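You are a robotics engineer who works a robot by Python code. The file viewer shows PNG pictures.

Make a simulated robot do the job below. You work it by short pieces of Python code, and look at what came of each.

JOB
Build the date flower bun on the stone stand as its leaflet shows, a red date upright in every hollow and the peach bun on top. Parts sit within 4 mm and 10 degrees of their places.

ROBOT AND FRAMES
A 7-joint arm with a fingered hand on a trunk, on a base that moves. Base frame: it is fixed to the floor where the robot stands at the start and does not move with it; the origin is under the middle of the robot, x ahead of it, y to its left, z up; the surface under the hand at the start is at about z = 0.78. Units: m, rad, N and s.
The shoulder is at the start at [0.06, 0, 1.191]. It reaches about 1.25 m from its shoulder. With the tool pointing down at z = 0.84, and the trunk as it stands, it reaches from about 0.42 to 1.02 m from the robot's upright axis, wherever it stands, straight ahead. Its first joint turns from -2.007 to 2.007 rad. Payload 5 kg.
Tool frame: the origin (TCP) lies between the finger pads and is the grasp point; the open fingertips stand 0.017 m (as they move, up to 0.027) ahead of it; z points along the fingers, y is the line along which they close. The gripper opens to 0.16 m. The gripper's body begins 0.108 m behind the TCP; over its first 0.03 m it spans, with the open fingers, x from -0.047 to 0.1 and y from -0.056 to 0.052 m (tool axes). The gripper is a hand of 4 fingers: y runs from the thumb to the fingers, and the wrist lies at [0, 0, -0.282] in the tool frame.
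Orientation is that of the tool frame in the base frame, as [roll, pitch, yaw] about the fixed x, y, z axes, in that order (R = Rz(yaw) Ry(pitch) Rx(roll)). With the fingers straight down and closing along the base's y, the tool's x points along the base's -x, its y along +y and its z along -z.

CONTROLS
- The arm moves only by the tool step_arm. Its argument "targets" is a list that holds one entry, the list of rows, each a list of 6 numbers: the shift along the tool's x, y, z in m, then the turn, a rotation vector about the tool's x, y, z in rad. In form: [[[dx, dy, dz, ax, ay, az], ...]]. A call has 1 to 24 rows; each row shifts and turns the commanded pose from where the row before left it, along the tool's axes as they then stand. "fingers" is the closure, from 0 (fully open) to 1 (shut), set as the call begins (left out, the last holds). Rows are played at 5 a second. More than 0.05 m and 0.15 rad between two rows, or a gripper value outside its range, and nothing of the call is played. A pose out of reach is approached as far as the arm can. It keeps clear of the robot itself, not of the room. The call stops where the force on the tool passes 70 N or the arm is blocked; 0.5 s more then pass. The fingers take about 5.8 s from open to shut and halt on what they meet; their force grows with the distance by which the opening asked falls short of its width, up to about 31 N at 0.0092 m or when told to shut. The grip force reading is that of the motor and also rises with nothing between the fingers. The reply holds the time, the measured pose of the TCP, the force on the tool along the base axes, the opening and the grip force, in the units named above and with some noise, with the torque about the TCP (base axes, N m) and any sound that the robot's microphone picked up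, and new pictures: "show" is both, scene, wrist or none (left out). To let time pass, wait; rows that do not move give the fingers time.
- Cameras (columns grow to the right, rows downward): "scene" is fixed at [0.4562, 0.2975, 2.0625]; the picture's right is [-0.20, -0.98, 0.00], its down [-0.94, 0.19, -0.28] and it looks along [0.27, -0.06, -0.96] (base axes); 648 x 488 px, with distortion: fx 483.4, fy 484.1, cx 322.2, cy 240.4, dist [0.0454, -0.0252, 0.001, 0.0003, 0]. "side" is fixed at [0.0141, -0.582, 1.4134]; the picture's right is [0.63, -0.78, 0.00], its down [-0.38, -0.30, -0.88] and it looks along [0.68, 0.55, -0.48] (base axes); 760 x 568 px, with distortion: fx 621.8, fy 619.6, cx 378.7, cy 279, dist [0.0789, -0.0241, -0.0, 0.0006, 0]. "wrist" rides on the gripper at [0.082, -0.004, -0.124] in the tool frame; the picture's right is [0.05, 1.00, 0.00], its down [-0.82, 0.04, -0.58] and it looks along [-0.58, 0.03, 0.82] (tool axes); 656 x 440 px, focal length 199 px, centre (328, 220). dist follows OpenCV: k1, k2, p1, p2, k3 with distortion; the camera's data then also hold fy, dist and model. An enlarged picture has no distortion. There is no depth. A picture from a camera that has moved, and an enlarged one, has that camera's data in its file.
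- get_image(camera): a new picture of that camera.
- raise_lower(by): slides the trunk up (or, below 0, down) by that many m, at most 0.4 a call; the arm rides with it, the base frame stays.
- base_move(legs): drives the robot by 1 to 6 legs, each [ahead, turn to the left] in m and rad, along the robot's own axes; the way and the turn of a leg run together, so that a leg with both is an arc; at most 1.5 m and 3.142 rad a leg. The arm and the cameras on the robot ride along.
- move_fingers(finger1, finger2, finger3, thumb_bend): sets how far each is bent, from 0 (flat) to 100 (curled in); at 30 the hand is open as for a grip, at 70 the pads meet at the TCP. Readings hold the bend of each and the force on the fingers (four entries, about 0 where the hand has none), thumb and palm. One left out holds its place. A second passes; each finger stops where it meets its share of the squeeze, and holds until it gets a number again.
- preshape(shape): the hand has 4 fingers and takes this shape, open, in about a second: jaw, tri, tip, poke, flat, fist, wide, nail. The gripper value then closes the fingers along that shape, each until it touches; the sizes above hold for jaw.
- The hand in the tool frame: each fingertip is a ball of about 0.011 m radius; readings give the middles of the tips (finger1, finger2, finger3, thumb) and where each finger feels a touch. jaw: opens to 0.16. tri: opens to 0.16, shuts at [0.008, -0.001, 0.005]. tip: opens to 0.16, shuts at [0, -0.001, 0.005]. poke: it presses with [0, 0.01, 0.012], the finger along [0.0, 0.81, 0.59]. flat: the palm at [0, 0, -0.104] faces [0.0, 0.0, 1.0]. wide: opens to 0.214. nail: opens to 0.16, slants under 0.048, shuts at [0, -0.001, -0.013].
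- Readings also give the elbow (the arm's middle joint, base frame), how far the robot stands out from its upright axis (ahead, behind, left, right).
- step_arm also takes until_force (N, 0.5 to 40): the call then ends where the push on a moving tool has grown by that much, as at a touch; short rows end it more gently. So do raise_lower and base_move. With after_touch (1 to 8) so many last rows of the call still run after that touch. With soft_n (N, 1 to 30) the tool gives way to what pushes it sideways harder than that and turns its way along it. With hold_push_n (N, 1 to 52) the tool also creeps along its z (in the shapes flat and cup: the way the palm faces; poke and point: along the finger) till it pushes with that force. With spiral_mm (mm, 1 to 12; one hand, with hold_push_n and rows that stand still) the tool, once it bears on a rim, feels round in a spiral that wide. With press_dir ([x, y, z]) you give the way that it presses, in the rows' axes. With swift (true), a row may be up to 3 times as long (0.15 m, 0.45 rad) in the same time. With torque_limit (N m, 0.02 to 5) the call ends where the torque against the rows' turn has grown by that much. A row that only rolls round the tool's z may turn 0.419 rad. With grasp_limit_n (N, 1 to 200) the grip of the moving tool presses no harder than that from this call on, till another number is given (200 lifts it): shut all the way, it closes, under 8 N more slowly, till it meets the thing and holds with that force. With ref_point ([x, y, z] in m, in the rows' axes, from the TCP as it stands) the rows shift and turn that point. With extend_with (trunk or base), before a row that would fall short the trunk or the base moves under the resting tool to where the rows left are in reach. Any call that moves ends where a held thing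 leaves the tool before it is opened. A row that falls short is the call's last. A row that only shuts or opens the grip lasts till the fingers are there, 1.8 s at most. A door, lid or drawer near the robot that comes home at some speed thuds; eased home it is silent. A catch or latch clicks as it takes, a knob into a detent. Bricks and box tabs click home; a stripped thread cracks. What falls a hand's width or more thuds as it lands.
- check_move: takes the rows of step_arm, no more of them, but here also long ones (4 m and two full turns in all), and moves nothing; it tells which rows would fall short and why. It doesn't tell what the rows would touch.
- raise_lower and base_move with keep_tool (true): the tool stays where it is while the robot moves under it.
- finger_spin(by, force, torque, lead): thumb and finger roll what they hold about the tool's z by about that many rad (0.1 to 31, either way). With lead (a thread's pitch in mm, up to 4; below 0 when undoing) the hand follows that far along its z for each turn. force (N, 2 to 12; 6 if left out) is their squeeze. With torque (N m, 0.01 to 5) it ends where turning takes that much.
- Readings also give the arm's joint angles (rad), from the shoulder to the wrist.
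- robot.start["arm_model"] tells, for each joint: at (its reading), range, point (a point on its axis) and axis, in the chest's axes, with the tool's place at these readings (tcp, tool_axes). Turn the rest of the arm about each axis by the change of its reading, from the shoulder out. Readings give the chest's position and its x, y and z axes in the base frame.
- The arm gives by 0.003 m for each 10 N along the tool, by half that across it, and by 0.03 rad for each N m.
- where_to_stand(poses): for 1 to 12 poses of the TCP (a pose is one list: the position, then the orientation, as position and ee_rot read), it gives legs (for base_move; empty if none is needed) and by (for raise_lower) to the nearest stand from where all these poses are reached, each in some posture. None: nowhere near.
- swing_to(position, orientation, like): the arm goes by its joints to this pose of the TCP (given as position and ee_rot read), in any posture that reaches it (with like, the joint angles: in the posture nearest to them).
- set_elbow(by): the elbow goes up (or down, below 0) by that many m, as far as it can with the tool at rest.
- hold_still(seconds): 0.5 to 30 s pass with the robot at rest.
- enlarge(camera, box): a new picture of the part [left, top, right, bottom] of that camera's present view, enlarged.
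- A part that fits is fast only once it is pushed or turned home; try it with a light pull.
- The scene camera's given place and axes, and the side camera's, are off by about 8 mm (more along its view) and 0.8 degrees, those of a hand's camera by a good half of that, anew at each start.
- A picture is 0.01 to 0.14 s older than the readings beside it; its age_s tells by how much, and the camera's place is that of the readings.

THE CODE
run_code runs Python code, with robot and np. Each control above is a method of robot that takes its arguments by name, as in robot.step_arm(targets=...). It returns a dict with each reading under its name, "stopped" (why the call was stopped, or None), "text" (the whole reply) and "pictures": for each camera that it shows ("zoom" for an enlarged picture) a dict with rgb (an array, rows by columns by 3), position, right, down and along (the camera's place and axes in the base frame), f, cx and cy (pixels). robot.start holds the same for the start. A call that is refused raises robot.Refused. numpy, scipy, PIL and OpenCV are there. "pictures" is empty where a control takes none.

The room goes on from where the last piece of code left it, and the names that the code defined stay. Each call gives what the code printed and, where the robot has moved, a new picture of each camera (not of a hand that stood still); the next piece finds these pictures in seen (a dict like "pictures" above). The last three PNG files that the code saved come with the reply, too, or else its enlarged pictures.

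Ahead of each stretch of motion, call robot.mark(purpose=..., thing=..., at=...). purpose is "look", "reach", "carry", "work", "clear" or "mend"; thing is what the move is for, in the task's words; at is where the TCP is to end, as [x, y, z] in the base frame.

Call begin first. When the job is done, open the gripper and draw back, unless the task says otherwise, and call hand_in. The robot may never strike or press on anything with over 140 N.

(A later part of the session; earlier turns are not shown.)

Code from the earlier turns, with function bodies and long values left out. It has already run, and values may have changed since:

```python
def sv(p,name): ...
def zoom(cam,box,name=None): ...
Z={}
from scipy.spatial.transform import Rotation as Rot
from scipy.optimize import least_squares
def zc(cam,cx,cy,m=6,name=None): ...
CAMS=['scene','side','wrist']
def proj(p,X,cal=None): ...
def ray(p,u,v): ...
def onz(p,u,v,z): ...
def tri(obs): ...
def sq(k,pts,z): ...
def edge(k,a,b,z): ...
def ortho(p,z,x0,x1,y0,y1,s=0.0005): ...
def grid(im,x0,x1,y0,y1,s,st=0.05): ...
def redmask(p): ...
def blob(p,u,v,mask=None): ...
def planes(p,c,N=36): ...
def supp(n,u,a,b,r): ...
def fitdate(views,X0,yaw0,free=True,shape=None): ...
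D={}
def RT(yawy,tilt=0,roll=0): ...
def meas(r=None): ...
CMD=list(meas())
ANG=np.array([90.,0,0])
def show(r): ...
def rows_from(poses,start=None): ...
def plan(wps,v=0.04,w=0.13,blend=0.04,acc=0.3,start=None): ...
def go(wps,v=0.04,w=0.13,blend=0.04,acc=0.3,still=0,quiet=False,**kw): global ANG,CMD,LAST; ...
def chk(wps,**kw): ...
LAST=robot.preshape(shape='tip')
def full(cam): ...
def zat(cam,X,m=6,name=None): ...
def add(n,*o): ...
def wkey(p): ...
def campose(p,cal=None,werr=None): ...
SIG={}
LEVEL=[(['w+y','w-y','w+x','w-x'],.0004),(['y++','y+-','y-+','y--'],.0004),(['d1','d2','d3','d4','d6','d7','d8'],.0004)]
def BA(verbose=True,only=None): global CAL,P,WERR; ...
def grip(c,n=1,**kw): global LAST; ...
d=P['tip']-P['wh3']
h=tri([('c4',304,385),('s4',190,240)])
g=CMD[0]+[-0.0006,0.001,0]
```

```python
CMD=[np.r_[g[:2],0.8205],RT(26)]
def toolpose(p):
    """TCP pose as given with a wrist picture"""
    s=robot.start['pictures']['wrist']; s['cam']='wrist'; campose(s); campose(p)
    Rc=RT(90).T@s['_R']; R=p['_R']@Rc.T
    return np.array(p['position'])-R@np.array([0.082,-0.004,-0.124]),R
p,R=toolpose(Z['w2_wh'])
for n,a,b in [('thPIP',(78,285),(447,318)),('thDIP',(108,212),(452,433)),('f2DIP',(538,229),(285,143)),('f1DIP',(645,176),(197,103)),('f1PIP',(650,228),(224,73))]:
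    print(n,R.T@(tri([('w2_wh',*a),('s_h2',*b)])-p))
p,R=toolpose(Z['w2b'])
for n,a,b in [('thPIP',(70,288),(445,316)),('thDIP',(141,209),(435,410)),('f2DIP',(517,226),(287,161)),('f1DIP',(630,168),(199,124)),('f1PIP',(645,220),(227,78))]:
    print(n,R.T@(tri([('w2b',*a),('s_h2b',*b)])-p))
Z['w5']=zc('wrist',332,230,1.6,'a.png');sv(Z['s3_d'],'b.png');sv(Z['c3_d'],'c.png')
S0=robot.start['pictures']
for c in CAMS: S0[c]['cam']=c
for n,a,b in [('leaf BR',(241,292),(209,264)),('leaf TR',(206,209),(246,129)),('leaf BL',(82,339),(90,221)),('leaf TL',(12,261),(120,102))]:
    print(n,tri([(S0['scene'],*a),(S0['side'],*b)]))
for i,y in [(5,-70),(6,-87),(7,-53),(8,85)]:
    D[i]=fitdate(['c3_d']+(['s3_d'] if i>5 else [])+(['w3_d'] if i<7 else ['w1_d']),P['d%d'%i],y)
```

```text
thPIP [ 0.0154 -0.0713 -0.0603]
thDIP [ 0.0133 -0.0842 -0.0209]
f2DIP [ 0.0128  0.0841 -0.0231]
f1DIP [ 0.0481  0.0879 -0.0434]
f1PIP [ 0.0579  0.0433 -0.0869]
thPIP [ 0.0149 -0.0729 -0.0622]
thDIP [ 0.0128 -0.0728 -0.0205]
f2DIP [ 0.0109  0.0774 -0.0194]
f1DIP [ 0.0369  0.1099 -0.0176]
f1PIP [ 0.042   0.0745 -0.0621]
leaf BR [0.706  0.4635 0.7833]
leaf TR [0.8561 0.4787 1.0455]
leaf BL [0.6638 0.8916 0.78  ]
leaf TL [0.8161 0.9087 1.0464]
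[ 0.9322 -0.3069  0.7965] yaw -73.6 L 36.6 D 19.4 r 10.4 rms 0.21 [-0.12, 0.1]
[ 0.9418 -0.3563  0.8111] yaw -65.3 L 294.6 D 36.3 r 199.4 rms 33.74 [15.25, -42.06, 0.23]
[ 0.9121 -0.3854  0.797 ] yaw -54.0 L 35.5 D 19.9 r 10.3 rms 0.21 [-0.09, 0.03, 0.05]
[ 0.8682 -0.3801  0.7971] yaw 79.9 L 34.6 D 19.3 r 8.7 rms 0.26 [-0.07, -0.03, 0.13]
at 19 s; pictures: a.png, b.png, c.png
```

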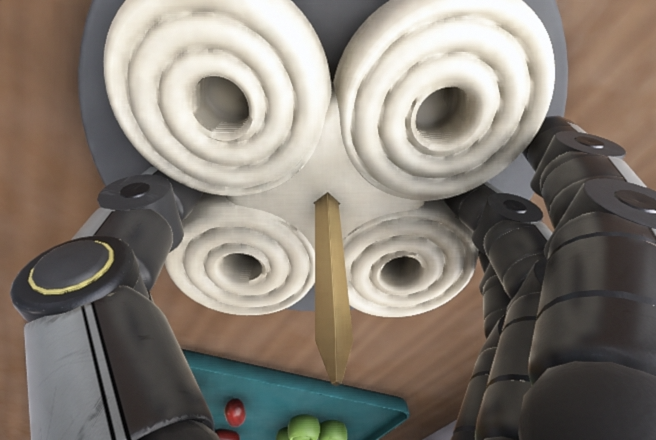

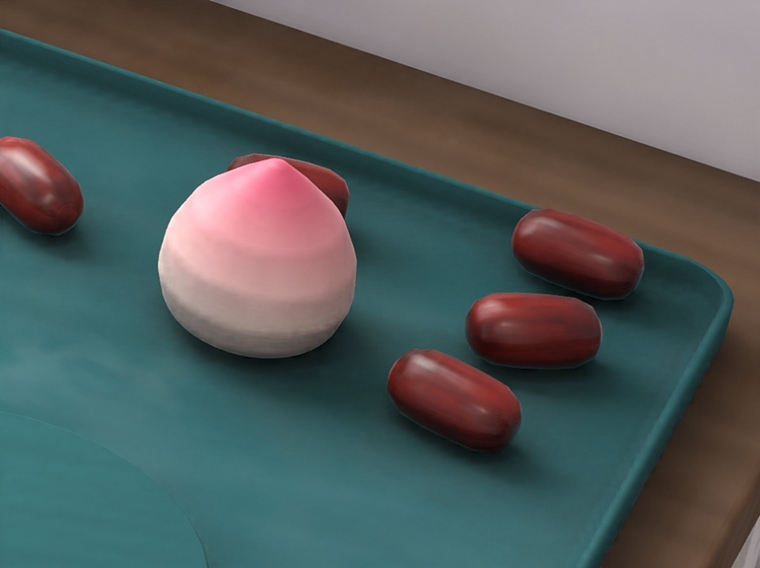

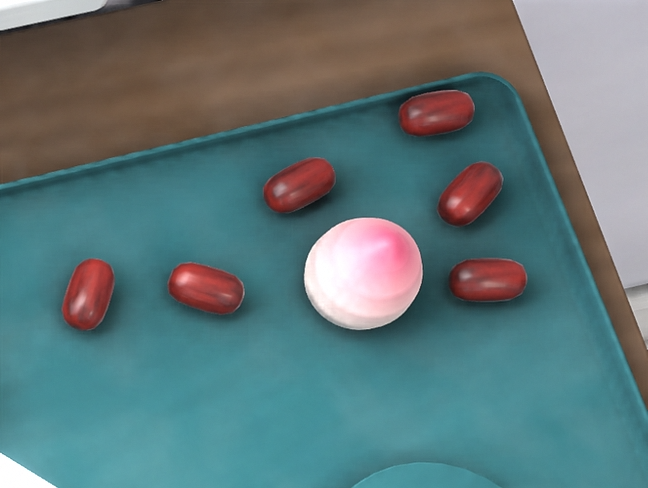

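```python
def line2(k1,a1,b1,k2,a2,b2):
    o1,d1=ray(Z[k1],*a1);_,e1=ray(Z[k1],*b1);n=np.cross(d1,e1)
    out=[]
    for q in (a2,b2):
        o,d=ray(Z[k2],*q); out.append(o+d*np.dot(o1-o,n)/np.dot(d,n))
    return np.array(out)
print('rim',line2('s3_d',(0,32),(660,251),'c3_d',(0,186),(460,76)))
print('floor edge',onz(Z['s3_d'],100,86,0.787),onz(Z['s3_d'],450,202,0.787), 'right rim',onz(Z['c3_d'],525,110,0.793),onz(Z['c3_d'],640,410,0.793))
D[6]=fitdate(['c3_d'],P['d6'],-87,free=False,shape=(0.0085,0.0007,0.009))
DY={1:117.5,2:180.,3:149.6,4:60.,5:106.4,6:float(np.degrees(D[6][3])+180),7:126.,8:80.}
def hd(a): return np.array([np.cos(np.radians(a)),np.sin(np.radians(a)),0])
def seg(a,b,ra,rb,n=5): return [np.r_[np.array(a)+(np.array(b)-a)*t,ra+(rb-ra)*t] for t in np.linspace(0,1,n)]
def hand(gap=0.02,f13='flat'):
    h=gap/2+0.011; e=h-0.011; H={}
    H['f2tip']=[[0,h,0.006,.011]];H['thtip']=[[0,-h-.002,0.005,.011]]
    H['f2']=seg([0,h,.006],[0,.030+e*.8,-.012],.011,.0135)[2:]+seg([0,.030+e*.8,-.012],[0,.047+e*.5,-.049],.0135,.016)+seg([0,.047+e*.5,-.049],[0,.04,-.105],.016,.016)
    H['th']=seg([0,-h-.002,.005],[0,-.034-e*.8,-.012],.011,.014)[2:]+seg([0,-.034-e*.8,-.012],[0,-.052-e*.5,-.05],.014,.018)+seg([0,-.052-e*.5,-.05],[0,-.04,-.11],.018,.016)
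    J={'flat':[(.126,-.016),(.113,-.037),(.086,-.068),(.04,-.105)],'27':[(.094,.005),(.09,-.02),(.075,-.058),(.04,-.105)],'40':[(.07,.007),(.075,-.019),(.07,-.058),(.04,-.105)]}[f13]
    rr=[.011,.0135,.016,.016]
    for nm,x in (('f1',.03),('f3',-.03)):
        H[nm]=sum([seg([x,*J[i]],[x,*J[i+1]],rr[i],rr[i+1]) for i in range(3)],[])
    H['body']=[[x,y,z,.022] for x in(-.027,0,.027) for y in(-.034,0,.032) for z in(-.128,-.15)]+[[-.05,0,-.16,.02]]
    H['cam']=[[.086,-.004,-.129,.02],[.06,-.004,-.14,.012]]
    H['wrist']=[[0,0,-.19,.04],[0,0,-.23,.05],[0,0,-.282,.07]]
    return {k:np.array(v,float) for k,v in H.items()}
def cyl(X,c,r,z0,z1):
    a=np.hypot(X[:,0]-c[0],X[:,1]-c[1])-r; b=np.maximum(X[:,2]-z1,z0-X[:,2])
    return np.hypot(np.maximum(a,0),np.maximum(b,0))+np.minimum(np.maximum(a,b),0)
def caps(X,a,b,r):
    a=np.array(a);b=np.array(b);t=np.clip((X-a)@(b-a)/np.dot(b-a,b-a),0,1); return np.linalg.norm(X-a-t[:,None]*(b-a),axis=1)-r
def boxd(X,lo,hi):
    q=np.maximum(lo-X,X-np.array(hi)); return np.linalg.norm(np.maximum(q,0),axis=1)+np.minimum(q.max(1),0)
ZT=0.7868; SK=P['tip'].copy(); SY=-18.5
SC={'table':lambda X:boxd(X,[.53,-.45,.7],[1.06,1.5,ZT-.007]),'tray':lambda X:boxd(X,[.6,-.43,.7],[.965,.01,ZT]),
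'rimB':lambda X:caps(X,[.9705,-.41,ZT+.004],[.9465,.0,ZT+.004],.003),'rimR':lambda X:caps(X,[.96,-.421,ZT+.004],[.62,-.44,ZT+.004],.003),
'rimL':lambda X:caps(X,[.94,.014,ZT+.004],[.6,-.005,ZT+.004],.003),
'ped':lambda X:cyl(X,[.736,-.308],.055,.7,ZT+.011),'wall':lambda X:1.046-0.025*(X[:,1]+.3)-X[:,0],'sill':lambda X:boxd(X,[.982,-.197,.9],[1.2,2,.932]),
'peach':lambda X:np.minimum(caps(X,[.8805,-.319,ZT+.019],[.8805,-.319,ZT+.022],.0265),caps(X,[.8805,-.319,ZT+.03],[.8805,-.319,ZT+.046],.008)),
'yellow':lambda X:np.min([cyl(X,P[n],.031,.7,.827) for n in['y++','y+-','y-+','y--']],0),
'green':lambda X:np.min([cyl(X,P['gh']+.026*hd(47+90*i),.0185,.7,.807) for i in range(4)],0),
'stand':lambda X:cyl(X,SK,.12,.7,.795),'skewer':lambda X:caps(X,SK-[0,0,.1],SK-[0,0,.005],.005),
'white':lambda X:np.min([cyl(X,SK+.0595*hd(SY+90*i),.037,.7,.8235)-.005 for i in range(4)]+[cyl(X,SK,.04,.7,.827)],0),
'leaf':lambda X:np.maximum(np.maximum(.46-X[:,1],X[:,2]-1.05),-((X[:,0]-.70)*.868-(X[:,2]-.78)*.497))}
def lying(c,a): return lambda X:caps(X,c-.008*hd(a),c+.008*hd(a),.0097)
def standing(c): return lambda X:caps(X,c-[0,0,.008],c+[0,0,.008],.0097)
for i in DY: SC['d%d'%i]=lying(P['d%d'%i].copy(),DY[i])
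def clear(p,R,gap=0.02,f13='flat',skip=(),top=5):
    out=[]
    for hk,S in hand(gap,f13).items():
        X=S[:,:3]@R.T+p
        for sk,fn in SC.items():
            if sk not in skip: out.append((round(float((fn(X)-S[:,3]).min()*1000),1),hk,sk))
    return sorted(out)[:top]
PIN=np.array([0,-0.001,0.0055])
def pickpose(c,lean,tilt,roll=0,off=0.004,dz=0.0028):
    yaw=lean-90 if tilt>0 else lean+90
    R=RT(yaw,tilt,roll); return c+off*hd(lean)+[0,0,dz]-R@PIN,(yaw,tilt,roll)
for i in DY:
    for tilt,roll in[(25,0),(30,2),(35,3),(40,4)]:
        p,a=pickpose(P['d%d'%i],DY[i],tilt,roll); print(i,a,clear(p,RT(*a),0.032,skip=['d%d'%i]))
for h,leans in [(SY+90,[-108,-120,-135,110]),(SY,[-60,-75,-90]),(SY-90,[-90,-108,-150]),(SY+180,[-180,-160,-140])]:
    for lean in leans:
        for tilt in(50,60):
            R=RT(lean+90,-tilt); p=SK+.0595*hd(h); p[2]=.8285+.013; print(h,lean,tilt,clear(p-R@PIN,R,0.032,top=6))
```

```text
ow'), (4.8, 'th', 'tray')]
2 (90.0, 25, 0) [(-7.1, 'f1', 'yellow'), (0.7, 'f2tip', 'tray'), (1.7, 'thtip', 'tray'), (6.1, 'f2', 'd1'), (7.7, 'f2', 'tray')]
2 (90.0, 30, 2) [(-9.3, 'f1', 'yellow'), (0.7, 'thtip', 'tray'), (1.7, 'f2tip', 'tray'), (6.2, 'th', 'tray'), (7.1, 'f2', 'd1')]
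2 (90.0, 35, 3) [(-12.6, 'f1', 'yellow'), (0.1, 'thtip', 'tray'), (2.3, 'f2tip', 'tray'), (5.1, 'th', 'tray'), (7.1, 'thtip', 'table')]
2 (90.0, 40, 4) [(-15.4, 'f1', 'yellow'), (-0.4, 'cam', 'yellow'), (-0.4, 'thtip', 'tray'), (2.8, 'f2tip', 'tray'), (4.0, 'th', 'tray')]
3 (59.599999999999994, 25, 0) [(-2.4, 'f1', 'green'), (0.8, 'f2tip', 'tray'), (1.7, 'thtip', 'tray'), (7.7, 'f2', 'tray'), (7.8, 'f2tip', 'table')]
3 (59.599999999999994, 30, 2) [(-2.4, 'f1', 'green'), (0.7, 'thtip', 'tray'), (1.8, 'f2tip', 'tray'), (6.3, 'th', 'tray'), (7.7, 'thtip', 'table')]
3 (59.599999999999994, 35, 3) [(-4.2, 'f1', 'green'), (0.2, 'thtip', 'tray'), (2.3, 'f2tip', 'tray'), (5.2, 'th', 'tray'), (7.2, 'thtip', 'table')]
3 (59.599999999999994, 40, 4) [(-5.9, 'f1', 'green'), (-0.3, 'thtip', 'tray'), (2.9, 'f2tip', 'tray'), (4.1, 'th', 'tray'), (4.9, 'cam', 'yellow')]
4 (-30.0, 25, 0) [(-5.4, 'body', 'sill'), (1.3, 'f2tip', 'tray'), (2.2, 'thtip', 'tray'), (6.5, 'f1', 'sill'), (8.2, 'f2', 'tray')]
4 (-30.0, 30, 2) [(-7.2, 'body', 'sill'), (1.2, 'thtip', 'tray'), (2.3, 'f2tip', 'tray'), (6.7, 'th', 'tray'), (8.2, 'thtip', 'table')]
4 (-30.0, 35, 3) [(-10.9, 'body', 'sill'), (0.7, 'thtip', 'tray'), (2.8, 'f2tip', 'tray'), (5.7, 'th', 'tray'), (6.5, 'wrist', 'wall')]
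4 (-30.0, 40, 4) [(-14.4, 'body', 'sill'), (-1.3, 'wrist', 'wall'), (-0.5, 'wrist', 'sill'), (0.2, 'thtip', 'tray'), (3.3, 'f2tip', 'tray')]
5 (16.400000000000006, 25, 0) [(-27.9, 'th', 'peach'), (-23.5, 'f3', 'wall'), (-11.7, 'thtip', 'peach'), (-9.4, 'f1', 'wall'), (-4.3, 'f2tip', 'rimB')]
5 (16.400000000000006, 30, 2) [(-28.2, 'th', 'peach'), (-21.5, 'f3', 'wall'), (-11.4, 'thtip', 'peach'), (-9.1, 'f1', 'wall'), (-3.5, 'f2tip', 'rimB')]
5 (16.400000000000006, 35, 3) [(-27.6, 'th', 'peach'), (-20.0, 'f3', 'wall'), (-11.2, 'thtip', 'peach'), (-9.1, 'f1', 'wall'), (-3.0, 'f2tip', 'rimB')]
5 (16.400000000000006, 40, 4) [(-26.8, 'th', 'peach'), (-18.5, 'f3', 'wall'), (-11.1, 'thtip', 'peach'), (-9.2, 'f1', 'wall'), (-2.6, 'f2tip', 'rimB')]
6 (-1.9223409936142133, 25, 0) [(-48.0, 'f1', 'wall'), (-44.8, 'f3', 'wall'), (-5.2, 'th', 'd7'), (-2.7, 'thtip', 'd7'), (1.9, 'thtip', 'tray')]
6 (-1.9223409936142133, 30, 2) [(-47.8, 'f1', 'wall'), (-43.7, 'f3', 'wall'), (-6.1, 'th', 'd7'), (-2.8, 'thtip', 'd7'), (0.9, 'thtip', 'tray')]
6 (-1.9223409936142133, 35, 3) [(-47.9, 'f1', 'wall'), (-43.2, 'f3', 'wall'), (-6.4, 'th', 'd7'), (-2.9, 'thtip', 'd7'), (-0.2, 'th', 'peach')]
6 (-1.9223409936142133, 40, 4) [(-47.9, 'f1', 'wall'), (-42.6, 'f3', 'wall'), (-6.8, 'th', 'd7'), (-5.5, 'th', 'peach'), (-2.9, 'thtip', 'd7')]
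7 (36.0, 25, 0) [(-2.2, 'th', 'd8'), (0.9, 'f2tip', 'tray'), (1.8, 'thtip', 'tray'), (2.2, 'thtip', 'd8'), (4.3, 'f2tip', 'd6')]
7 (36.0, 30, 2) [(-3.7, 'th', 'd8'), (0.8, 'thtip', 'tray'), (1.9, 'f2tip', 'tray'), (2.0, 'thtip', 'd8'), (4.4, 'f2tip', 'd6')]
7 (36.0, 35, 3) [(-5.2, 'th', 'd8'), (0.3, 'thtip', 'tray'), (2.0, 'thtip', 'd8'), (2.4, 'f2tip', 'tray'), (4.4, 'f2tip', 'd6')]
7 (36.0, 40, 4) [(-6.8, 'th', 'd8'), (-0.2, 'thtip', 'tray'), (1.9, 'thtip', 'd8'), (2.9, 'f2tip', 'tray'), (4.1, 'th', 'tray')]
8 (-10.0, 25, 0) [(-11.1, 'f2', 'd7'), (-9.4, 'f2tip', 'd7'), (1.0, 'f2tip', 'tray'), (1.9, 'thtip', 'tray'), (7.9, 'f2', 'tray')]
8 (-10.0, 30, 2) [(-10.1, 'f2', 'd7'), (-9.1, 'f2tip', 'd7'), (0.9, 'thtip', 'tray'), (2.0, 'f2tip', 'tray'), (6.4, 'th', 'tray')]
8 (-10.0, 35, 3) [(-9.8, 'f2', 'd7'), (-8.9, 'f2tip', 'd7'), (0.4, 'thtip', 'tray'), (2.5, 'f2tip', 'tray'), (5.4, 'th', 'tray')]
8 (-10.0, 40, 4) [(-9.6, 'f2', 'd7'), (-8.7, 'f2tip', 'd7'), (-0.1, 'thtip', 'tray'), (3.0, 'f2tip', 'tray'), (4.2, 'th', 'tray')]
71.5 -108 50 [(1.7, 'f2tip', 'white'), (2.3, 'thtip', 'white'), (6.2, 'f2', 'white'), (6.3, 'th', 'white'), (10.4, 'f3', 'white'), (24.7, 'body', 'skewer')]
71.5 -108 60 [(1.4, 'f3', 'white'), (1.8, 'f2tip', 'white'), (2.3, 'thtip', 'white'), (5.0, 'f2', 'white'), (5.0, 'th', 'white'), (21.9, 'f3', 'stand')]
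71.5 -120 50 [(1.7, 'f2tip', 'white'), (2.3, 'thtip', 'white'), (3.3, 'f3', 'white'), (6.2, 'f2', 'white'), (6.3, 'th', 'white'), (15.8, 'f2', 'skewer')]
71.5 -120 60 [(-3.4, 'f3', 'white'), (1.8, 'f2tip', 'white'), (2.3, 'thtip', 'white'), (5.0, 'f2', 'white'), (5.0, 'th', 'white'), (17.9, 'f2', 'skewer')]
71.5 -135 50 [(-1.8, 'f3', 'white'), (1.7, 'f2tip', 'white'), (2.3, 'thtip', 'white'), (3.1, 'f2', 'skewer'), (6.2, 'f2', 'white'), (6.3, 'th', 'white')]
71.5 -135 60 [(-6.8, 'f3', 'white'), (1.8, 'f2tip', 'white'), (2.3, 'thtip', 'white'), (5.0, 'f2', 'white'), (5.0, 'th', 'white'), (5.4, 'f2', 'skewer')]
71.5 110 50 [(1.7, 'f2tip', 'white'), (2.3, 'thtip', 'white'), (6.2, 'f2', 'white'), (6.3, 'th', 'white'), (11.2, 'f3', 'white'), (26.4, 'f3', 'stand')]
71.5 110 60 [(1.8, 'f2tip', 'white'), (2.3, 'thtip', 'white'), (5.0, 'f2', 'white'), (5.0, 'th', 'white'), (8.4, 'f3', 'white'), (19.1, 'body', 'leaf')]
-18.5 -60 50 [(1.7, 'f2tip', 'white'), (2.3, 'thtip', 'white'), (6.2, 'f2', 'white'), (6.3, 'th', 'white'), (30.4, 'thtip', 'skewer'), (34.0, 'th', 'skewer')]
-18.5 -60 60 [(1.8, 'f2tip', 'white'), (2.3, 'thtip', 'white'), (5.0, 'f2', 'white'), (5.0, 'th', 'white'), (26.4, 'wrist', 'sill'), (30.4, 'thtip', 'skewer')]
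-18.5 -75 50 [(1.7, 'f2tip', 'white'), (2.3, 'thtip', 'white'), (6.2, 'f2', 'white'), (6.3, 'th', 'white'), (23.6, 'thtip', 'skewer'), (24.2, 'th', 'skewer')]
-18.5 -75 60 [(1.8, 'f2tip', 'white'), (2.3, 'thtip', 'white'), (5.0, 'f2', 'white'), (5.0, 'th', 'white'), (23.7, 'thtip', 'skewer'), (25.1, 'th', 'skewer')]
-18.5 -90 50 [(1.7, 'f2tip', 'white'), (2.3, 'thtip', 'white'), (6.2, 'f2', 'white'), (6.3, 'th', 'white'), (14.5, 'th', 'skewer'), (18.3, 'thtip', 'skewer')]
-18.5 -90 60 [(1.8, 'f2tip', 'white'), (2.3, 'thtip', 'white'), (5.0, 'f2', 'white'), (5.0, 'th', 'white'), (15.6, 'th', 'skewer'), (18.4, 'thtip', 'skewer')]
-108.5 -90 50 [(1.7, 'f2tip', 'white'), (2.3, 'thtip', 'white'), (6.2, 'f2', 'white'), (6.3, 'th', 'white'), (32.4, 'f3', 'stand'), (35.2, 'f2tip', 'stand')]
-108.5 -90 60 [(1.8, 'f2tip', 'white'), (2.3, 'thtip', 'white'), (5.0, 'f2', 'white'), (5.0, 'th', 'white'), (26.5, 'f3', 'stand'), (35.0, 'f3', 'white')]
-108.5 -108 50 [(1.7, 'f2tip', 'white'), (2.3, 'thtip', 'white'), (6.2, 'f2', 'white'), (6.3, 'th', 'white'), (35.2, 'f2tip', 'stand'), (35.8, 'thtip', 'stand')]
-108.5 -108 60 [(1.8, 'f2tip', 'white'), (2.3, 'thtip', 'white'), (5.0, 'f2', 'white'), (5.0, 'th', 'white'), (35.3, 'f2tip', 'stand'), (35.5, 'f3', 'table')]
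-108.5 -150 50 [(1.7, 'f2tip', 'white'), (2.3, 'thtip', 'white'), (6.2, 'f2', 'white'), (6.3, 'th', 'white'), (30.4, 'thtip', 'skewer'), (34.0, 'th', 'skewer')]
-108.5 -150 60 [(1.8, 'f2tip', 'white'), (2.3, 'thtip', 'white'), (5.0, 'f2', 'white'), (5.0, 'th', 'white'), (30.4, 'thtip', 'skewer'), (34.9, 'th', 'skewer')]
161.5 -180 50 [(1.7, 'f2tip', 'white'), (2.3, 'thtip', 'white'), (6.2, 'f2', 'white'), (6.3, 'th', 'white'), (32.4, 'f3', 'stand'), (35.2, 'f2tip', 'stand')]
161.5 -180 60 [(1.8, 'f2tip', 'white'), (2.3, 'thtip', 'white'), (5.0, 'f2', 'white'), (5.0, 'th', 'white'), (26.5, 'f3', 'stand'), (35.0, 'f3', 'white')]
161.5 -160 50 [(1.7, 'f2tip', 'white'), (2.3, 'thtip', 'white'), (6.2, 'f2', 'white'), (6.3, 'th', 'white'), (11.2, 'f3', 'white'), (26.4, 'f3', 'stand')]
161.5 -160 60 [(1.8, 'f2tip', 'white'), (2.3, 'thtip', 'white'), (5.0, 'f2', 'white'), (5.0, 'th', 'white'), (8.4, 'f3', 'white'), (20.3, 'f3', 'stand')]
161.5 -140 50 [(-1.9, 'f3', 'white'), (1.7, 'f2tip', 'white'), (2.3, 'thtip', 'white'), (6.2, 'f2', 'white'), (6.3, 'th', 'white'), (22.2, 'f2tip', 'skewer')]
161.5 -140 60 [(-6.3, 'f3', 'white'), (1.8, 'f2tip', 'white'), (2.3, 'thtip', 'white'), (5.0, 'f2', 'white'), (5.0, 'th', 'white'), (20.3, 'f3', 'stand')]
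at 19 s; pictures: none, as the robot has not moved
```

```python
print('rim',line2('s3_d',(0,32),(660,251),'c3_d',(0,186),(460,76)))
print('floor edge',onz(Z['s3_d'],100,86,0.787),onz(Z['s3_d'],450,202,0.787), 'right rim',onz(Z['c3_d'],525,110,0.793),onz(Z['c3_d'],640,410,0.793),DY[6])
AM=robot.start['arm_model']; CH=np.array(robot.start['chest position'])
def fk(q):
    R=np.eye(3);t=np.zeros(3);pts=[]
    for i in range(7):
        ax=np.array(AM['axis'][i]);pt=np.array(AM['point'][i]);pts.append(R@pt+t+CH)
        Ri=Rot.from_rotvec(ax/np.linalg.norm(ax)*(q[i]-AM['at'][i])).as_matrix(); t=t+R@(pt-Ri@pt);R=R@Ri
    return R@np.array(AM['tcp'])+t+CH,R@np.array(AM['tool_axes']).T,pts
print(fk(LAST['joint angles'])[:2])
def search(i,skip=(),gap=0.032,n=1):
    for lean in (DY[i],DY[i]-180):
        for sg in (1,-1):
            best=[]
            for tilt in ([20,25,30,35,40] if sg>0 else [-45,-50,-55]):
                for roll in (-8,-4,0,3,6,9,12):
                    dz=0.0028+0.027*abs(np.sin(np.radians(roll)))
                    p,a=pickpose(P['d%d'%i],lean,tilt,roll,dz=dz)
                    c=[x for x in clear(p,RT(*a),gap,skip=['d%d'%i,*skip],top=14) if not(x[2] in('tray','table') and x[1] in('f2tip','thtip','f2','th'))]
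                    w=p-0.282*RT(*a)[:,2]
                    best.append((min(c[0][0],8)-0.5*abs(roll)+0.05*abs(tilt),np.round(a).tolist(),c[:3],'wr %.2f'%np.linalg.norm(w-[.06,0,1.191])))
            best.sort(reverse=True,key=lambda b:b[0])
            for b in best[:n]:
                if b[0]>-9: print(i,'lean',round(lean),*b[1:])
for i in (1,2,3,4,7): search(i)
```

```text
rim [[ 0.9594 -0.1671  0.7953]
 [ 0.9726 -0.3997  0.7961]]
floor edge [ 0.9655 -0.2358  0.787 ] [ 0.9726 -0.3415  0.787 ] right rim [ 0.9506 -0.4267  0.793 ] [ 0.7931 -0.4323  0.793 ] 88.07765900638579
(array([0.7203, 0.2263, 0.8208]), array([[-0.4347,  0.9006,  0.0007],
       [ 0.9005,  0.4347,  0.0058],
       [ 0.005 ,  0.0031, -1.    ]]))
1 lean -62 [-152.0, 20.0, 12.0] [(-3.7, 'f2', 'yellow'), (6.3, 'th', 'green'), (10.7, 'f2tip', 'yellow')] wr 0.83
2 lean 180 [90.0, 20.0, 9.0] [(10.7, 'f1', 'yellow'), (15.9, 'f2', 'd1'), (20.3, 'f2tip', 'd1')] wr 0.67
2 lean 180 [270.0, -45.0, 6.0] [(-2.5, 'th', 'yellow'), (0.3, 'f3', 'ped'), (0.7, 'th', 'd1')] wr 0.57
2 lean 0 [-90.0, 25.0, 0.0] [(8.0, 'f1', 'tray'), (11.4, 'th', 'd1'), (15.0, 'f1', 'table')] wr 0.88
3 lean 150 [60.0, 25.0, 6.0] [(8.1, 'f1', 'green'), (9.0, 'th', 'd4'), (9.3, 'thtip', 'd4')] wr 0.74
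3 lean 150 [240.0, -45.0, 3.0] [(-0.6, 'th', 'green'), (1.6, 'f3', 'ped'), (3.3, 'f3', 'tray')] wr 0.69
4 lean 60 [-30.0, 20.0, 3.0] [(7.6, 'body', 'sill'), (11.4, 'f1', 'sill'), (13.9, 'cam', 'sill')] wr 0.89
4 lean -120 [-210.0, 20.0, 0.0] [(4.3, 'th', 'd5'), (11.7, 'f1', 'tray'), (17.2, 'thtip', 'd5')] wr 0.86
4 lean -120 [-30.0, -45.0, 6.0] [(6.3, 'f2', 'peach'), (6.9, 'f2', 'd5'), (8.7, 'f3', 'rimB')] wr 0.84
7 lean 126 [36.0, 20.0, -8.0] [(4.1, 'f2', 'd6'), (4.3, 'f1', 'table'), (4.5, 'f2tip', 'd6')] wr 0.88
7 lean 126 [216.0, -45.0, 9.0] [(1.8, 'f2', 'd8'), (2.9, 'th', 'd5'), (5.0, 'thtip', 'd6')] wr 0.80
7 lean -54 [-144.0, 20.0, -8.0] [(1.0, 'th', 'd6'), (1.3, 'thtip', 'd6'), (4.1, 'f2', 'rimR')] wr 1.02
at 19 s; pictures: none, as the robot has not moved
```

```python
SC['rimB']=lambda X:caps(X,[.9735,-.41,ZT+.0065],[.950,.0,ZT+.0065],.0025)
SC['rimR']=lambda X:caps(X,[.96,-.426,ZT+.0065],[.62,-.44,ZT+.0065],.0025)
def pclear(wps,gap=0.034,f13='flat',skip=(),**kw):
    kw.update(v=0.01,w=0.05,acc=1)
    out={}
    for p,R in plan(wps,**kw):
        for c,a,b in clear(p,R,gap,f13,skip,top=8): out[(a,b)]=min(out.get((a,b),1e9),c)
    print(sorted([(c,)+k for k,c in out.items()])[:8])
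def up(p,h): return np.array(p)+[0,0,h]
def atz(p,z): return np.r_[p[0],p[1],z]
p,a=pickpose(P['d2'],0,30,1)
robot.mark(purpose='clear',thing='white bottom tier',at=atz(CMD[0],0.97).tolist())
grip(0.02)
wps=[(atz(CMD[0],0.975),(26,0,0)),(atz(p,0.92),a),(up(p,0.025),a)]
pclear(wps,gap=0.034,f13='27',skip=['white','skewer']);chk(wps)
robot.mark(purpose='reach',thing='first red date',at=p.tolist())
go(wps,fingers=0.79,blend=0.04,still=1)
LAST=robot.move_fingers(finger1=0,finger3=0);show(LAST)
Z['w6']=zc('wrist',332,215,2.2,'a.png');Z['s6']=zat('side',CMD[0],5,'b.png');Z['c6']=zat('scene',CMD[0],6,'c.png')
```

```text
t 21.0 stop None pos [0.72   0.2291 0.8181] err mm [ 1.2  1.4 -2.4] rot err deg [ 0.29  0.18 -0.26]
  F [-0.4, 0.1, 0.0] T [-0.07, -0.02, -0.03] gap 0.1584 grip 0.0 ff [0.0, 0.0, 0.0, 0.0, 0.0, 0.1] bend [2.0, 31.0, 2.0, 30.0]
  tips [[0.0303, 0.1232, -0.0128], [0.0, 0.0889, 0.0056], [-0.0299, 0.1229, -0.0136], [-0.001, -0.0921, 0.0044]] q [-0.283, 0.901, 0.066, 1.682, -0.087, 0.562, -0.052]
   {'mean force': [0.52, -1.29, 0.21], "joints allow a turn about the tool's z of": [3.84, -3.665]}
[(13.3, 'f1', 'tray'), (18.3, 'f2tip', 'stand'), (19.3, 'f1', 'stand'), (19.3, 'f3', 'stand'), (19.3, 'thtip', 'stand'), (19.4, 'thtip', 'd2'), (19.5, 'f2tip', 'd2'), (20.3, 'f1', 'table')]
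24 every row is in reach
fingertips at the last pose, as now bent (base frame): [[0.831, -0.267, 0.826], [0.796, -0.233, 0.824], [0.779, -0.267, 0.856], [0.797, -0.052, 0.822]]
rows 25
t 27.0 stop None pos [ 0.7968 -0.1446  0.8266] err mm [-0.5 -0.4 -2.2] rot err deg [0.13 0.08 0.1 ]
  F [0.1, 0.3, 0.3] T [0.01, 0.01, -0.03] gap 0.0335 grip 0.1 ff [0.1, 0.0, 0.0, 0.0, 0.0, 0.0] bend [1.0, 62.0, 2.0, 61.0]
  tips [[0.0298, 0.1249, -0.0151], [0.0001, 0.0272, 0.0067], [-0.031, 0.1258, -0.0154], [0.0004, -0.0291, 0.0043]] q [-0.021, 1.295, -0.422, 0.932, 0.286, 1.487, 1.258]
   {"joints allow a turn about the tool's z of": [1.92, -4.712]}
t 27.9 stop None pos [ 0.7969 -0.1445  0.8269] err mm [-0.4 -0.3 -1.9] rot err deg [ 0.18 -0.09  0.19]
  F [0.3, 0.6, 0.8] T [0.04, -0.01, -0.02] gap 0.1451 grip 0.1 ff [0.0, 0.0, 0.0, 0.0, 0.0, 0.0] bend [0.0, 62.0, 0.0, 61.0]
  tips [[0.0299, 0.1266, -0.0171], [0.0001, 0.0272, 0.0067], [-0.0298, 0.1263, -0.0165], [0.0004, -0.0291, 0.0043]] q [-0.021, 1.295, -0.422, 0.934, 0.286, 1.485, 1.258]
   {'mean force': [-0.24, -0.09, 0.19]}
at 28 s; pictures: scene, wrist, side, a.png, b.png, c.png
```

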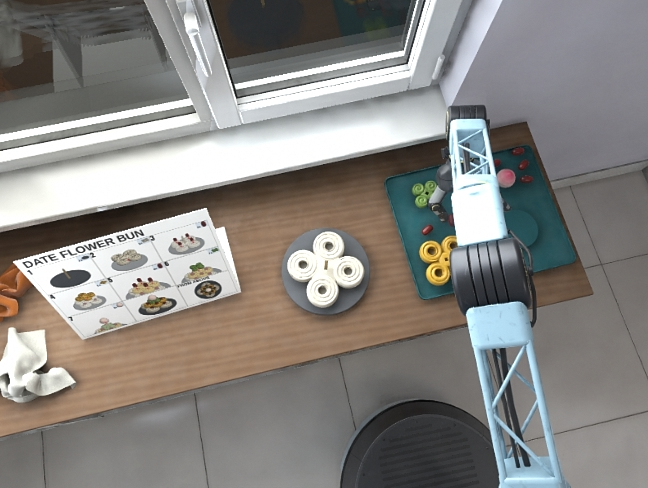

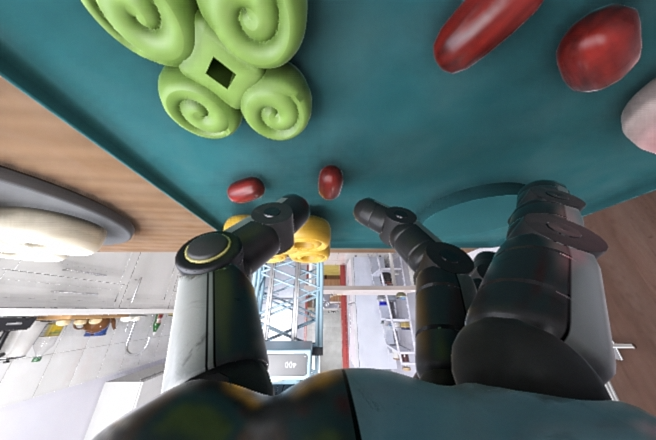

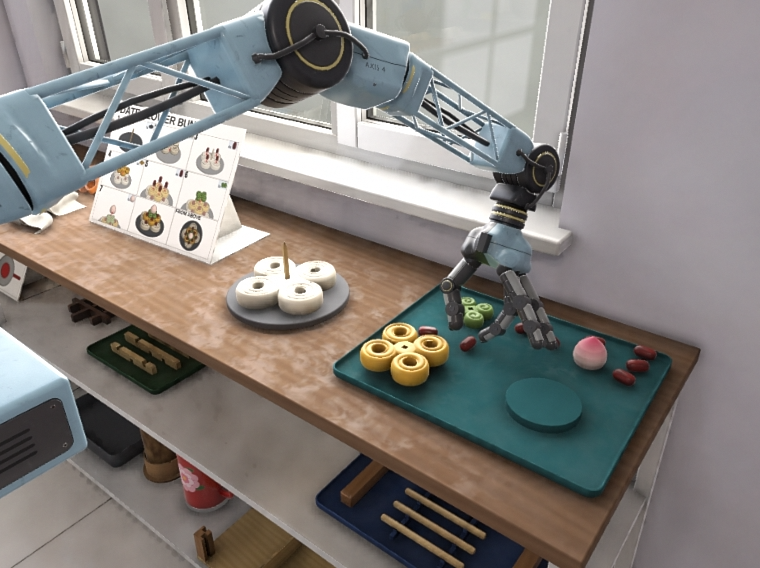

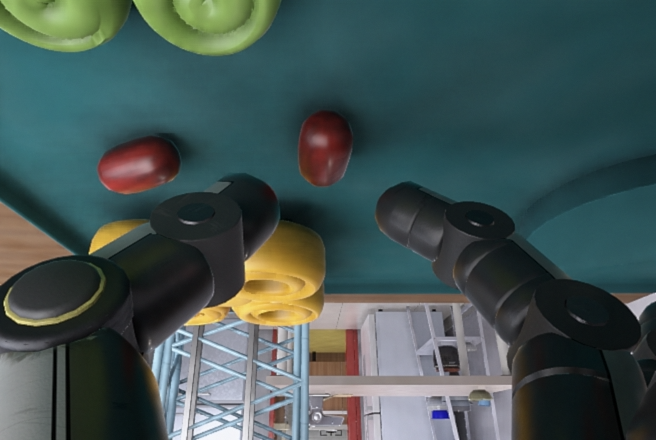

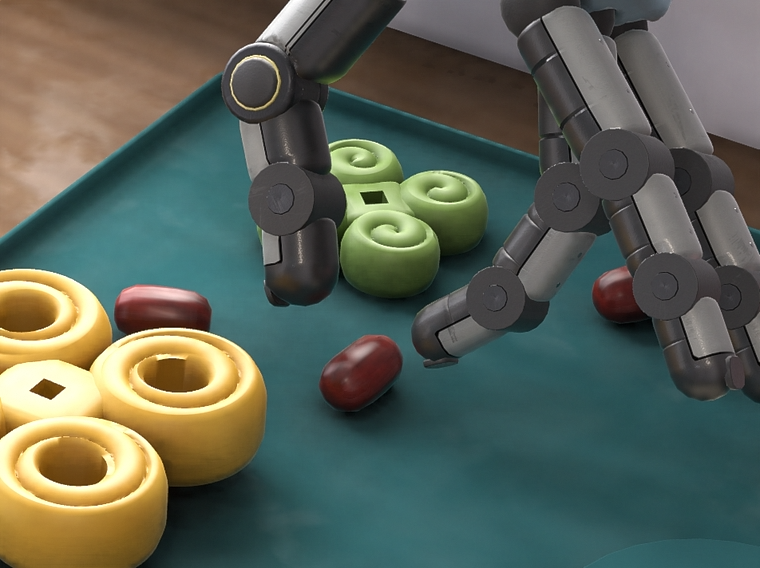

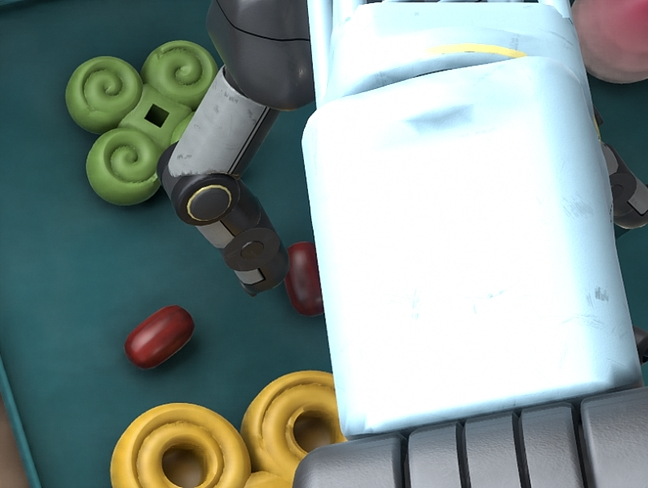

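```python
Z['w6g']=zc('wrist',221,73,4,'a.png');Z['w6r']=zc('wrist',560,60,3)
def cen(k,X):
    c=blob(Z[k],*proj(Z[k],X)); PL=planes(Z[k],c)
    # point whose distances to opposite tangent planes are equal
    o,R,f=campose(Z[k]); dep=(np.array(X)-o)@R[:,2]
    s=least_squares(lambda uv:(lambda Y:((PL[:18,:3]@Y-PL[:18,3])-(PL[18:,:3]@Y-PL[18:,3]))*1000)(o+R@np.array([(uv[0]-Z[k]['cx'])/f,(uv[1]-Z[k]['cy'])/f,1])*dep),c.mean(0))
    print(k,s.x,proj(Z[k],X),c.max(0)-c.min(0)); return (k,*s.x)
add('d1',cen('w6',P['d1']));add('d2',cen('w6',P['d2']));add('d4',cen('w6r',P['d4']))
Z['s6w']=zat('side',atz(SK,0.845),6,'b.png');Z['c6w']=zat('scene',atz(SK,0.83),6,'c.png')
print(proj(Z['w6g'],P['gh']),proj(Z['s6w'],SK),proj(Z['c6w'],SK))
```

```text
w6 [139.45   166.5707] [134.5097 167.3935] [81. 56.]
w6 [323.8362 148.8619] [320.6008 151.43  ] [53. 74.]
w6r [474.8496 156.9474] [484.5312 157.0098] [254. 252.]
[304.049  206.9657] [364.8585 119.0505] [325.366  203.7461]
at 28 s; pictures: a.png, b.png, c.png
```

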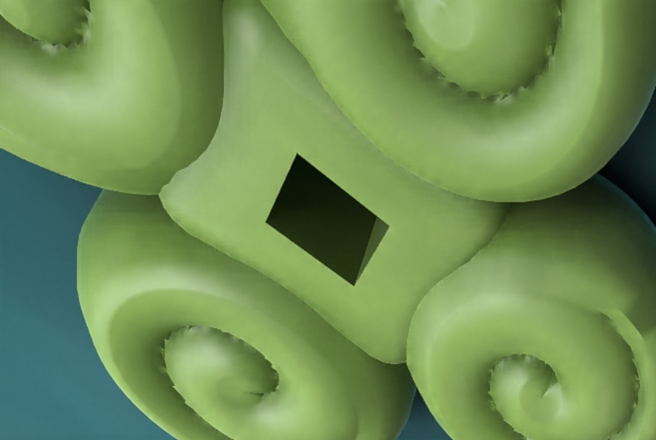

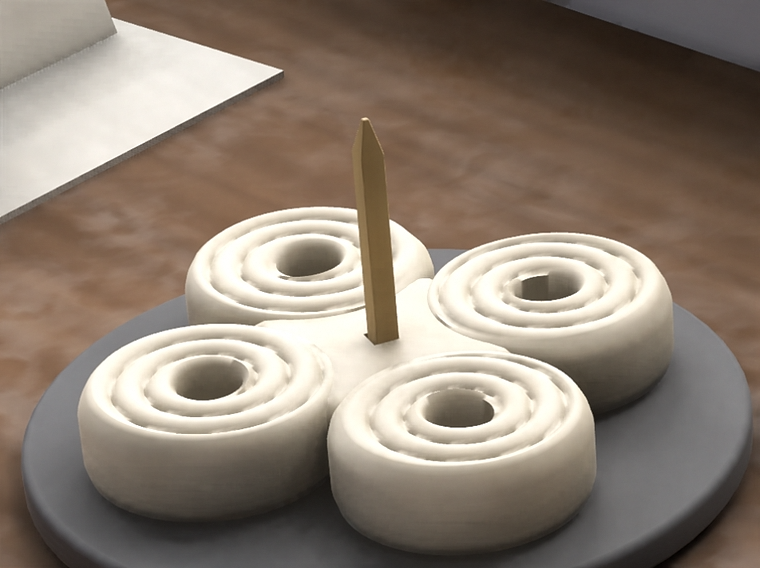

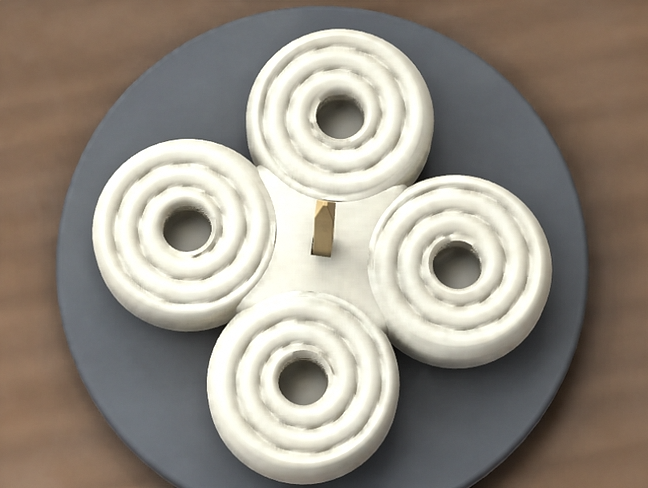

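```python
def diag(p):
    p=np.c_[np.array(p,float),np.ones(4)]; x=np.cross(np.cross(p[0],p[2]),np.cross(p[1],p[3])); return tuple(x[:2]/x[2])
add('gh',('w6g',*diag([(297,153),(389,226),(354.5,285),(265.5,221.5)])))
add('H-18',('s6w',548,286),('c6w',340.5,116));add('H72',('s6w',310,256),('c6w',188,229));add('H162',('s6w',210,378),('c6w',303.5,381));add('H-108',('s6w',459,408),('c6w',457,265))
LEVEL.append((['H-18','H72','H162','H-108'],.0004))
for n in LEVEL[-1][0]: SIG[n]=.0005
add('wh4',('w4',326,223.5),('s4',376,208))
add('b_th6',('w6',248.5,204.5),('s6',306,275));add('b_f6',('w6',407.5,212.5),('s6',444,330));SIG['b_th6']=SIG['b_f6']=.0008
BA()
p,R=toolpose(Z['w6']);print(p,CMD[0]);print('thumb',R.T@(P['b_th6']-p),'f2',R.T@(P['b_f6']-p))
```

```text
cost 52.908906252442954 dof 129
scene [  0.7   2.4 -10.2  -6.1   3.6  -7.9  -0.4] sd [3.4 3.2 4.9 2.6 2.8 1.7 2.8]
side [ 1.2  3.2 -3.3 -0.2 -7.3 -2.7 -0.9] sd [2.2 3.2 3.5 2.4 2.  1.2 2.7]
wrist [-4.3 -0.7 -1.9 -1.8  7.2  8.8  1.6] sd [0.6 1.7 1.7 1.7 1.9 1.8 2.4]
werr [ 0.5825 -0.1649  1.1445] [-0.   0.2 -0.1 -0.2  0.1 -0.1]
werr [ 0.6726 -0.258   0.9476] [ 0.   0.1  0.  -0.1  0.   0. ]
werr [ 0.6732 -0.2568  0.9991] [-0.2 -0.6 -0.1  1.9 -0.3 -0.4]
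werr [ 0.6737 -0.2596  0.9474] [ 0.  -0.1  0.1  0.3 -0.1  0.1]
werr [0.6794 0.1869 1.0849] [ 0.4  0.2  0.7 -1.9  2.1 -0.2]
werr [0.6827 0.2974 1.0683] [-0.2 -0.4  0.   0.5 -0.3 -0. ]
werr [ 0.9282 -0.1391  0.8937] [ 0.   0.6 -0.6 -0.6 -0.6  1.2]
wh [ 0.7353 -0.3086  0.829 ] sd [0.7 0.5 2.3] [(0.4, -0.1), (0.3, -0.2), (0.1, -0.2), (0.2, 0.1), (0.1, 0.1)]
w+y [ 0.7315 -0.248   0.8308] sd [0.9 0.6 2.4] [(-2.5, 1.8), (-1.3, 2.2), (2.6, 0.4), (1.4, 0.9)]
w+x [ 0.7944 -0.3049  0.8309] sd [1.1 0.7 2.4] [(-2.2, 1.9), (-1.2, 0.8), (0.9, 0.6)]
w-y [ 0.7376 -0.3677  0.8309] sd [0.9 0.7 2.4] [(-0.2, 0.7), (0.4, 0.9), (-0.8, -0.3)]
w-x [ 0.6755 -0.3111  0.8309] sd [0.8 0.6 2.4] [(-0.2, 0.5), (1.0, -0.4), (-1.5, 1.0), (-0.4, -0.5)]
yh [ 0.6812 -0.0899  0.8248] sd [0.8 0.5 2.3] [(0.1, -0.3), (-0.3, -0.4), (-0.3, -0.1)]
y++ [ 0.7091 -0.0579  0.8262] sd [1.  0.8 2.4] [(3.2, -1.4), (2.9, 2.5), (-2.4, 3.6)]
y-+ [ 0.6487 -0.0611  0.8262] sd [0.9 0.7 2.4] [(1.7, -0.2), (1.7, 2.5), (-1.5, 2.3)]
y-- [ 0.6518 -0.1218  0.8263] sd [0.9 0.7 2.4] [(1.1, -1.4), (2.3, 0.5), (-0.8, 3.2)]
y+- [ 0.7126 -0.1188  0.8262] sd [1.  0.7 2.4] [(2.3, 0.3), (1.4, 3.8), (-2.0, 1.9)]
gh [ 0.8784 -0.0932  0.8053] sd [0.8 0.5 2.3] [(0.4, 0.4), (0.7, -0.6), (-0.6, -0.1), (0.5, -1.5), (0.4, -1.3)]
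tip [0.7199 0.2276 0.9042] sd [0.9 0.8 2.3] [(-0.9, 1.0), (0.7, -0.2), (0.3, -0.6), (0.4, 1.3)]
d1 [ 0.7764 -0.0697  0.797 ] sd [0.7 0.5 2.3] [(-0.5, 0.0), (-0.2, 0.4), (0.1, 1.8), (-0.3, 0.1)]
d2 [ 0.7904 -0.1437  0.796 ] sd [0.7 0.4 2.3] [(-0.7, 0.5), (-0.4, -0.6), (-0.4, -0.7), (-0.3, 1.4), (-0.3, 0.7)]
d3 [ 0.8969 -0.1942  0.7962] sd [0.8 0.5 2.3] [(-0.2, 0.4), (-0.8, -0.6), (-0.1, -0.5), (0.6, 0.2)]
d4 [ 0.8892 -0.2494  0.7965] sd [0.8 0.5 2.3] [(-0.4, -0.5), (0.4, -0.0), (-0.2, 1.5), (0.3, 0.0), (0.7, 0.9)]
ptip [ 0.8795 -0.3195  0.8405] sd [1.  0.7 2.4] [(-0.9, -0.3), (3.6, 1.0), (0.5, -0.5), (2.6, -0.1)]
d8 [ 0.8677 -0.381   0.7962] sd [0.9 0.6 2.3] [(-0.3, -0.6), (0.5, -1.0), (-0.1, -0.6)]
d7 [ 0.9114 -0.3865  0.7961] sd [0.9 0.7 2.3] [(-0.4, -0.2), (-0.1, -0.3), (-0.0, -0.1), (0.1, 0.3)]
d6 [ 0.955  -0.3833  0.7961] sd [0.9 0.7 2.4] [(-0.1, 0.1), (-0.0, -0.4), (-0.0, -0.1), (-0.1, 0.1), (-0.3, -0.3)]
tc [ 1.0504 -0.4451  0.7801] sd [1.8 1.4 2.7] [(-0.6, 0.0), (-0.2, -0.8), (-0.9, 0.5), (-0.2, 0.3)]
wh3 [0.7224 0.1164 0.9659] sd [0.8 0.7 2.3] [(-0.5, -1.2), (1.1, -0.8)]
wh2b [ 0.736  -0.3093  0.8288] sd [1.1 0.5 2.5] [(0.0, 0.1), (-0.1, 0.0)]
d5 [ 0.9316 -0.3079  0.7961] sd [0.9 0.7 2.4] [(-0.4, 0.4), (-0.4, -0.1)]
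H-18 [0.7759 0.208  0.8277] sd [1.1 1.  2.4] [(-1.3, -0.4), (0.7, -0.8)]
H72 [0.7388 0.2842 0.8279] sd [1.2 1.1 2.4] [(-1.2, 1.8), (0.0, -1.5)]
H162 [0.6625 0.2474 0.8277] sd [1.1 1.1 2.4] [(-1.1, -0.0), (0.5, -0.8)]
H-108 [0.6996 0.1716 0.8278] sd [1.  0.9 2.4] [(-0.4, 0.0), (0.2, -0.3)]
wh4 [0.7207 0.2266 0.9498] sd [0.8 0.8 2.4] [(-0.3, -0.5), (0.4, -0.3)]
b_th6 [ 0.7943 -0.1169  0.8228] sd [1.2 0.8 2.4] [(-0.6, 0.3), (0.5, 0.4)]
b_f6 [ 0.7935 -0.1727  0.8242] sd [1.3 0.8 2.4] [(-1.1, 0.3), (1.1, 0.4)]
[ 0.7954 -0.1446  0.8271] [ 0.7973 -0.1442  0.8288]
thumb [ 0.001  -0.0278  0.0038] f2 [-0.0001  0.028   0.0038]
at 28 s; pictures: none, as the robot has not moved
```

```python
_go=go
def go(wps,**kw):
    """as before, but after a force stop the commanded pose stays on the last line"""
    global CMD
    a=np.array(wps[-2][0] if len(wps)>1 else CMD[0]); b=np.array(wps[-1][0])
    r=_go(wps,**kw)
    if r['stopped'] and 'until_force' in kw:
        u=(b-a)/np.linalg.norm(b-a); CMD=[a+u*np.dot(np.array(r['position'])-OFF-a,u),RT(*wps[-1][1])]
    return r
OFF=np.array([0,0,-0.0015])
g=CMD[0]+[0.001,0.001,-0.023]
robot.mark(purpose='reach',thing='first red date',at=g.tolist())
go([(g,tuple(ANG))],v=0.006,acc=0.6,until_force=4)
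Z['s7a']=zat('side',CMD[0],6,'c.png')
grip(0.93,grasp_limit_n=6)
Z['w7']=zc('wrist',332,215,4,'a.png');Z['s7']=zat('side',CMD[0],6,'b.png')
```

```text
time_s: 29.8
position: [0.7998, -0.1425, 0.8058]
ee_rot: [3.127, 0.522, -0.005]
wrist_force: [-0.2, 0.9, 1.7]
wrist_torque: [0.04, 0.01, 0.02]
finger_gap: 0.1454
grip_force: 0.7
shape: fingers
bend: [0.0, 62.0, 0.0, 61.0]
finger forces: [0.0, 0.0, 0.1, 0.0, 1.0, 0.0]
fingertips: [[0.0299, 0.1266, -0.0171], [0.0001, 0.0272, 0.0067], [-0.0298, 0.1263, -0.0165], [0.0004, -0.0291, 0.0043]]
touch: [-, -, -, [0.0073, -0.0328, 0.0186]]
joint angles: [-0.016, 1.333, -0.415, 0.897, 0.291, 1.482, 1.265]
elbow: [0.5522, -0.0119, 1.2703]
joints allow a turn about the tool's z of: [1.92, -4.712]
trunk travel left (down, up): [-0.546, 0.444]
robot x, y, heading: [0.0004, -0.0018, -0.003]
stands out: [1.002, 0.31, 0.35, 0.35]
chest position: [-0.0005, -0.0006, 1.1916]
chest axes: [[1.0, 0.0, -0.0001], [0.0, 1.0, 0.0], [0.0001, 0.0, 1.0]]
stopped in row 5: the force on the tool changed by as much as was asked; the commanded pose now lies on the row's line, as far along as the tool got
t 31.1 stop None pos [ 0.8002 -0.1441  0.8046] err mm [ 2.  -0.8 -2.6] rot err deg [ 0.28 -0.09  0.13]
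  F [0.8, 1.7, -0.3] T [0.04, 0.0, -0.02] gap 0.0148 grip 2.3 ff [0.0, 2.2, 0.0, 0.0, 3.5, 0.0] bend [8.0, 67.0, 9.0, 66.0]
  tips [[0.0297, 0.1171, -0.0079], [0.0004, 0.017, 0.0057], [-0.0301, 0.1161, -0.0073], [-0.0002, -0.0207, 0.0039]] q [-0.014, 1.333, -0.415, 0.897, 0.291, 1.482, 1.265]
   {'mean force': [-0.1, 0.47, 1.21], 'touch': [None, [0.0008, 0.0085, 0.0088], None, [0.0038, -0.0148, 0.0111]], "joints allow a turn about the tool's z of": [1.92, -4.712]}
at 31 s; pictures: scene, wrist, side, c.png, a.png, b.png
```

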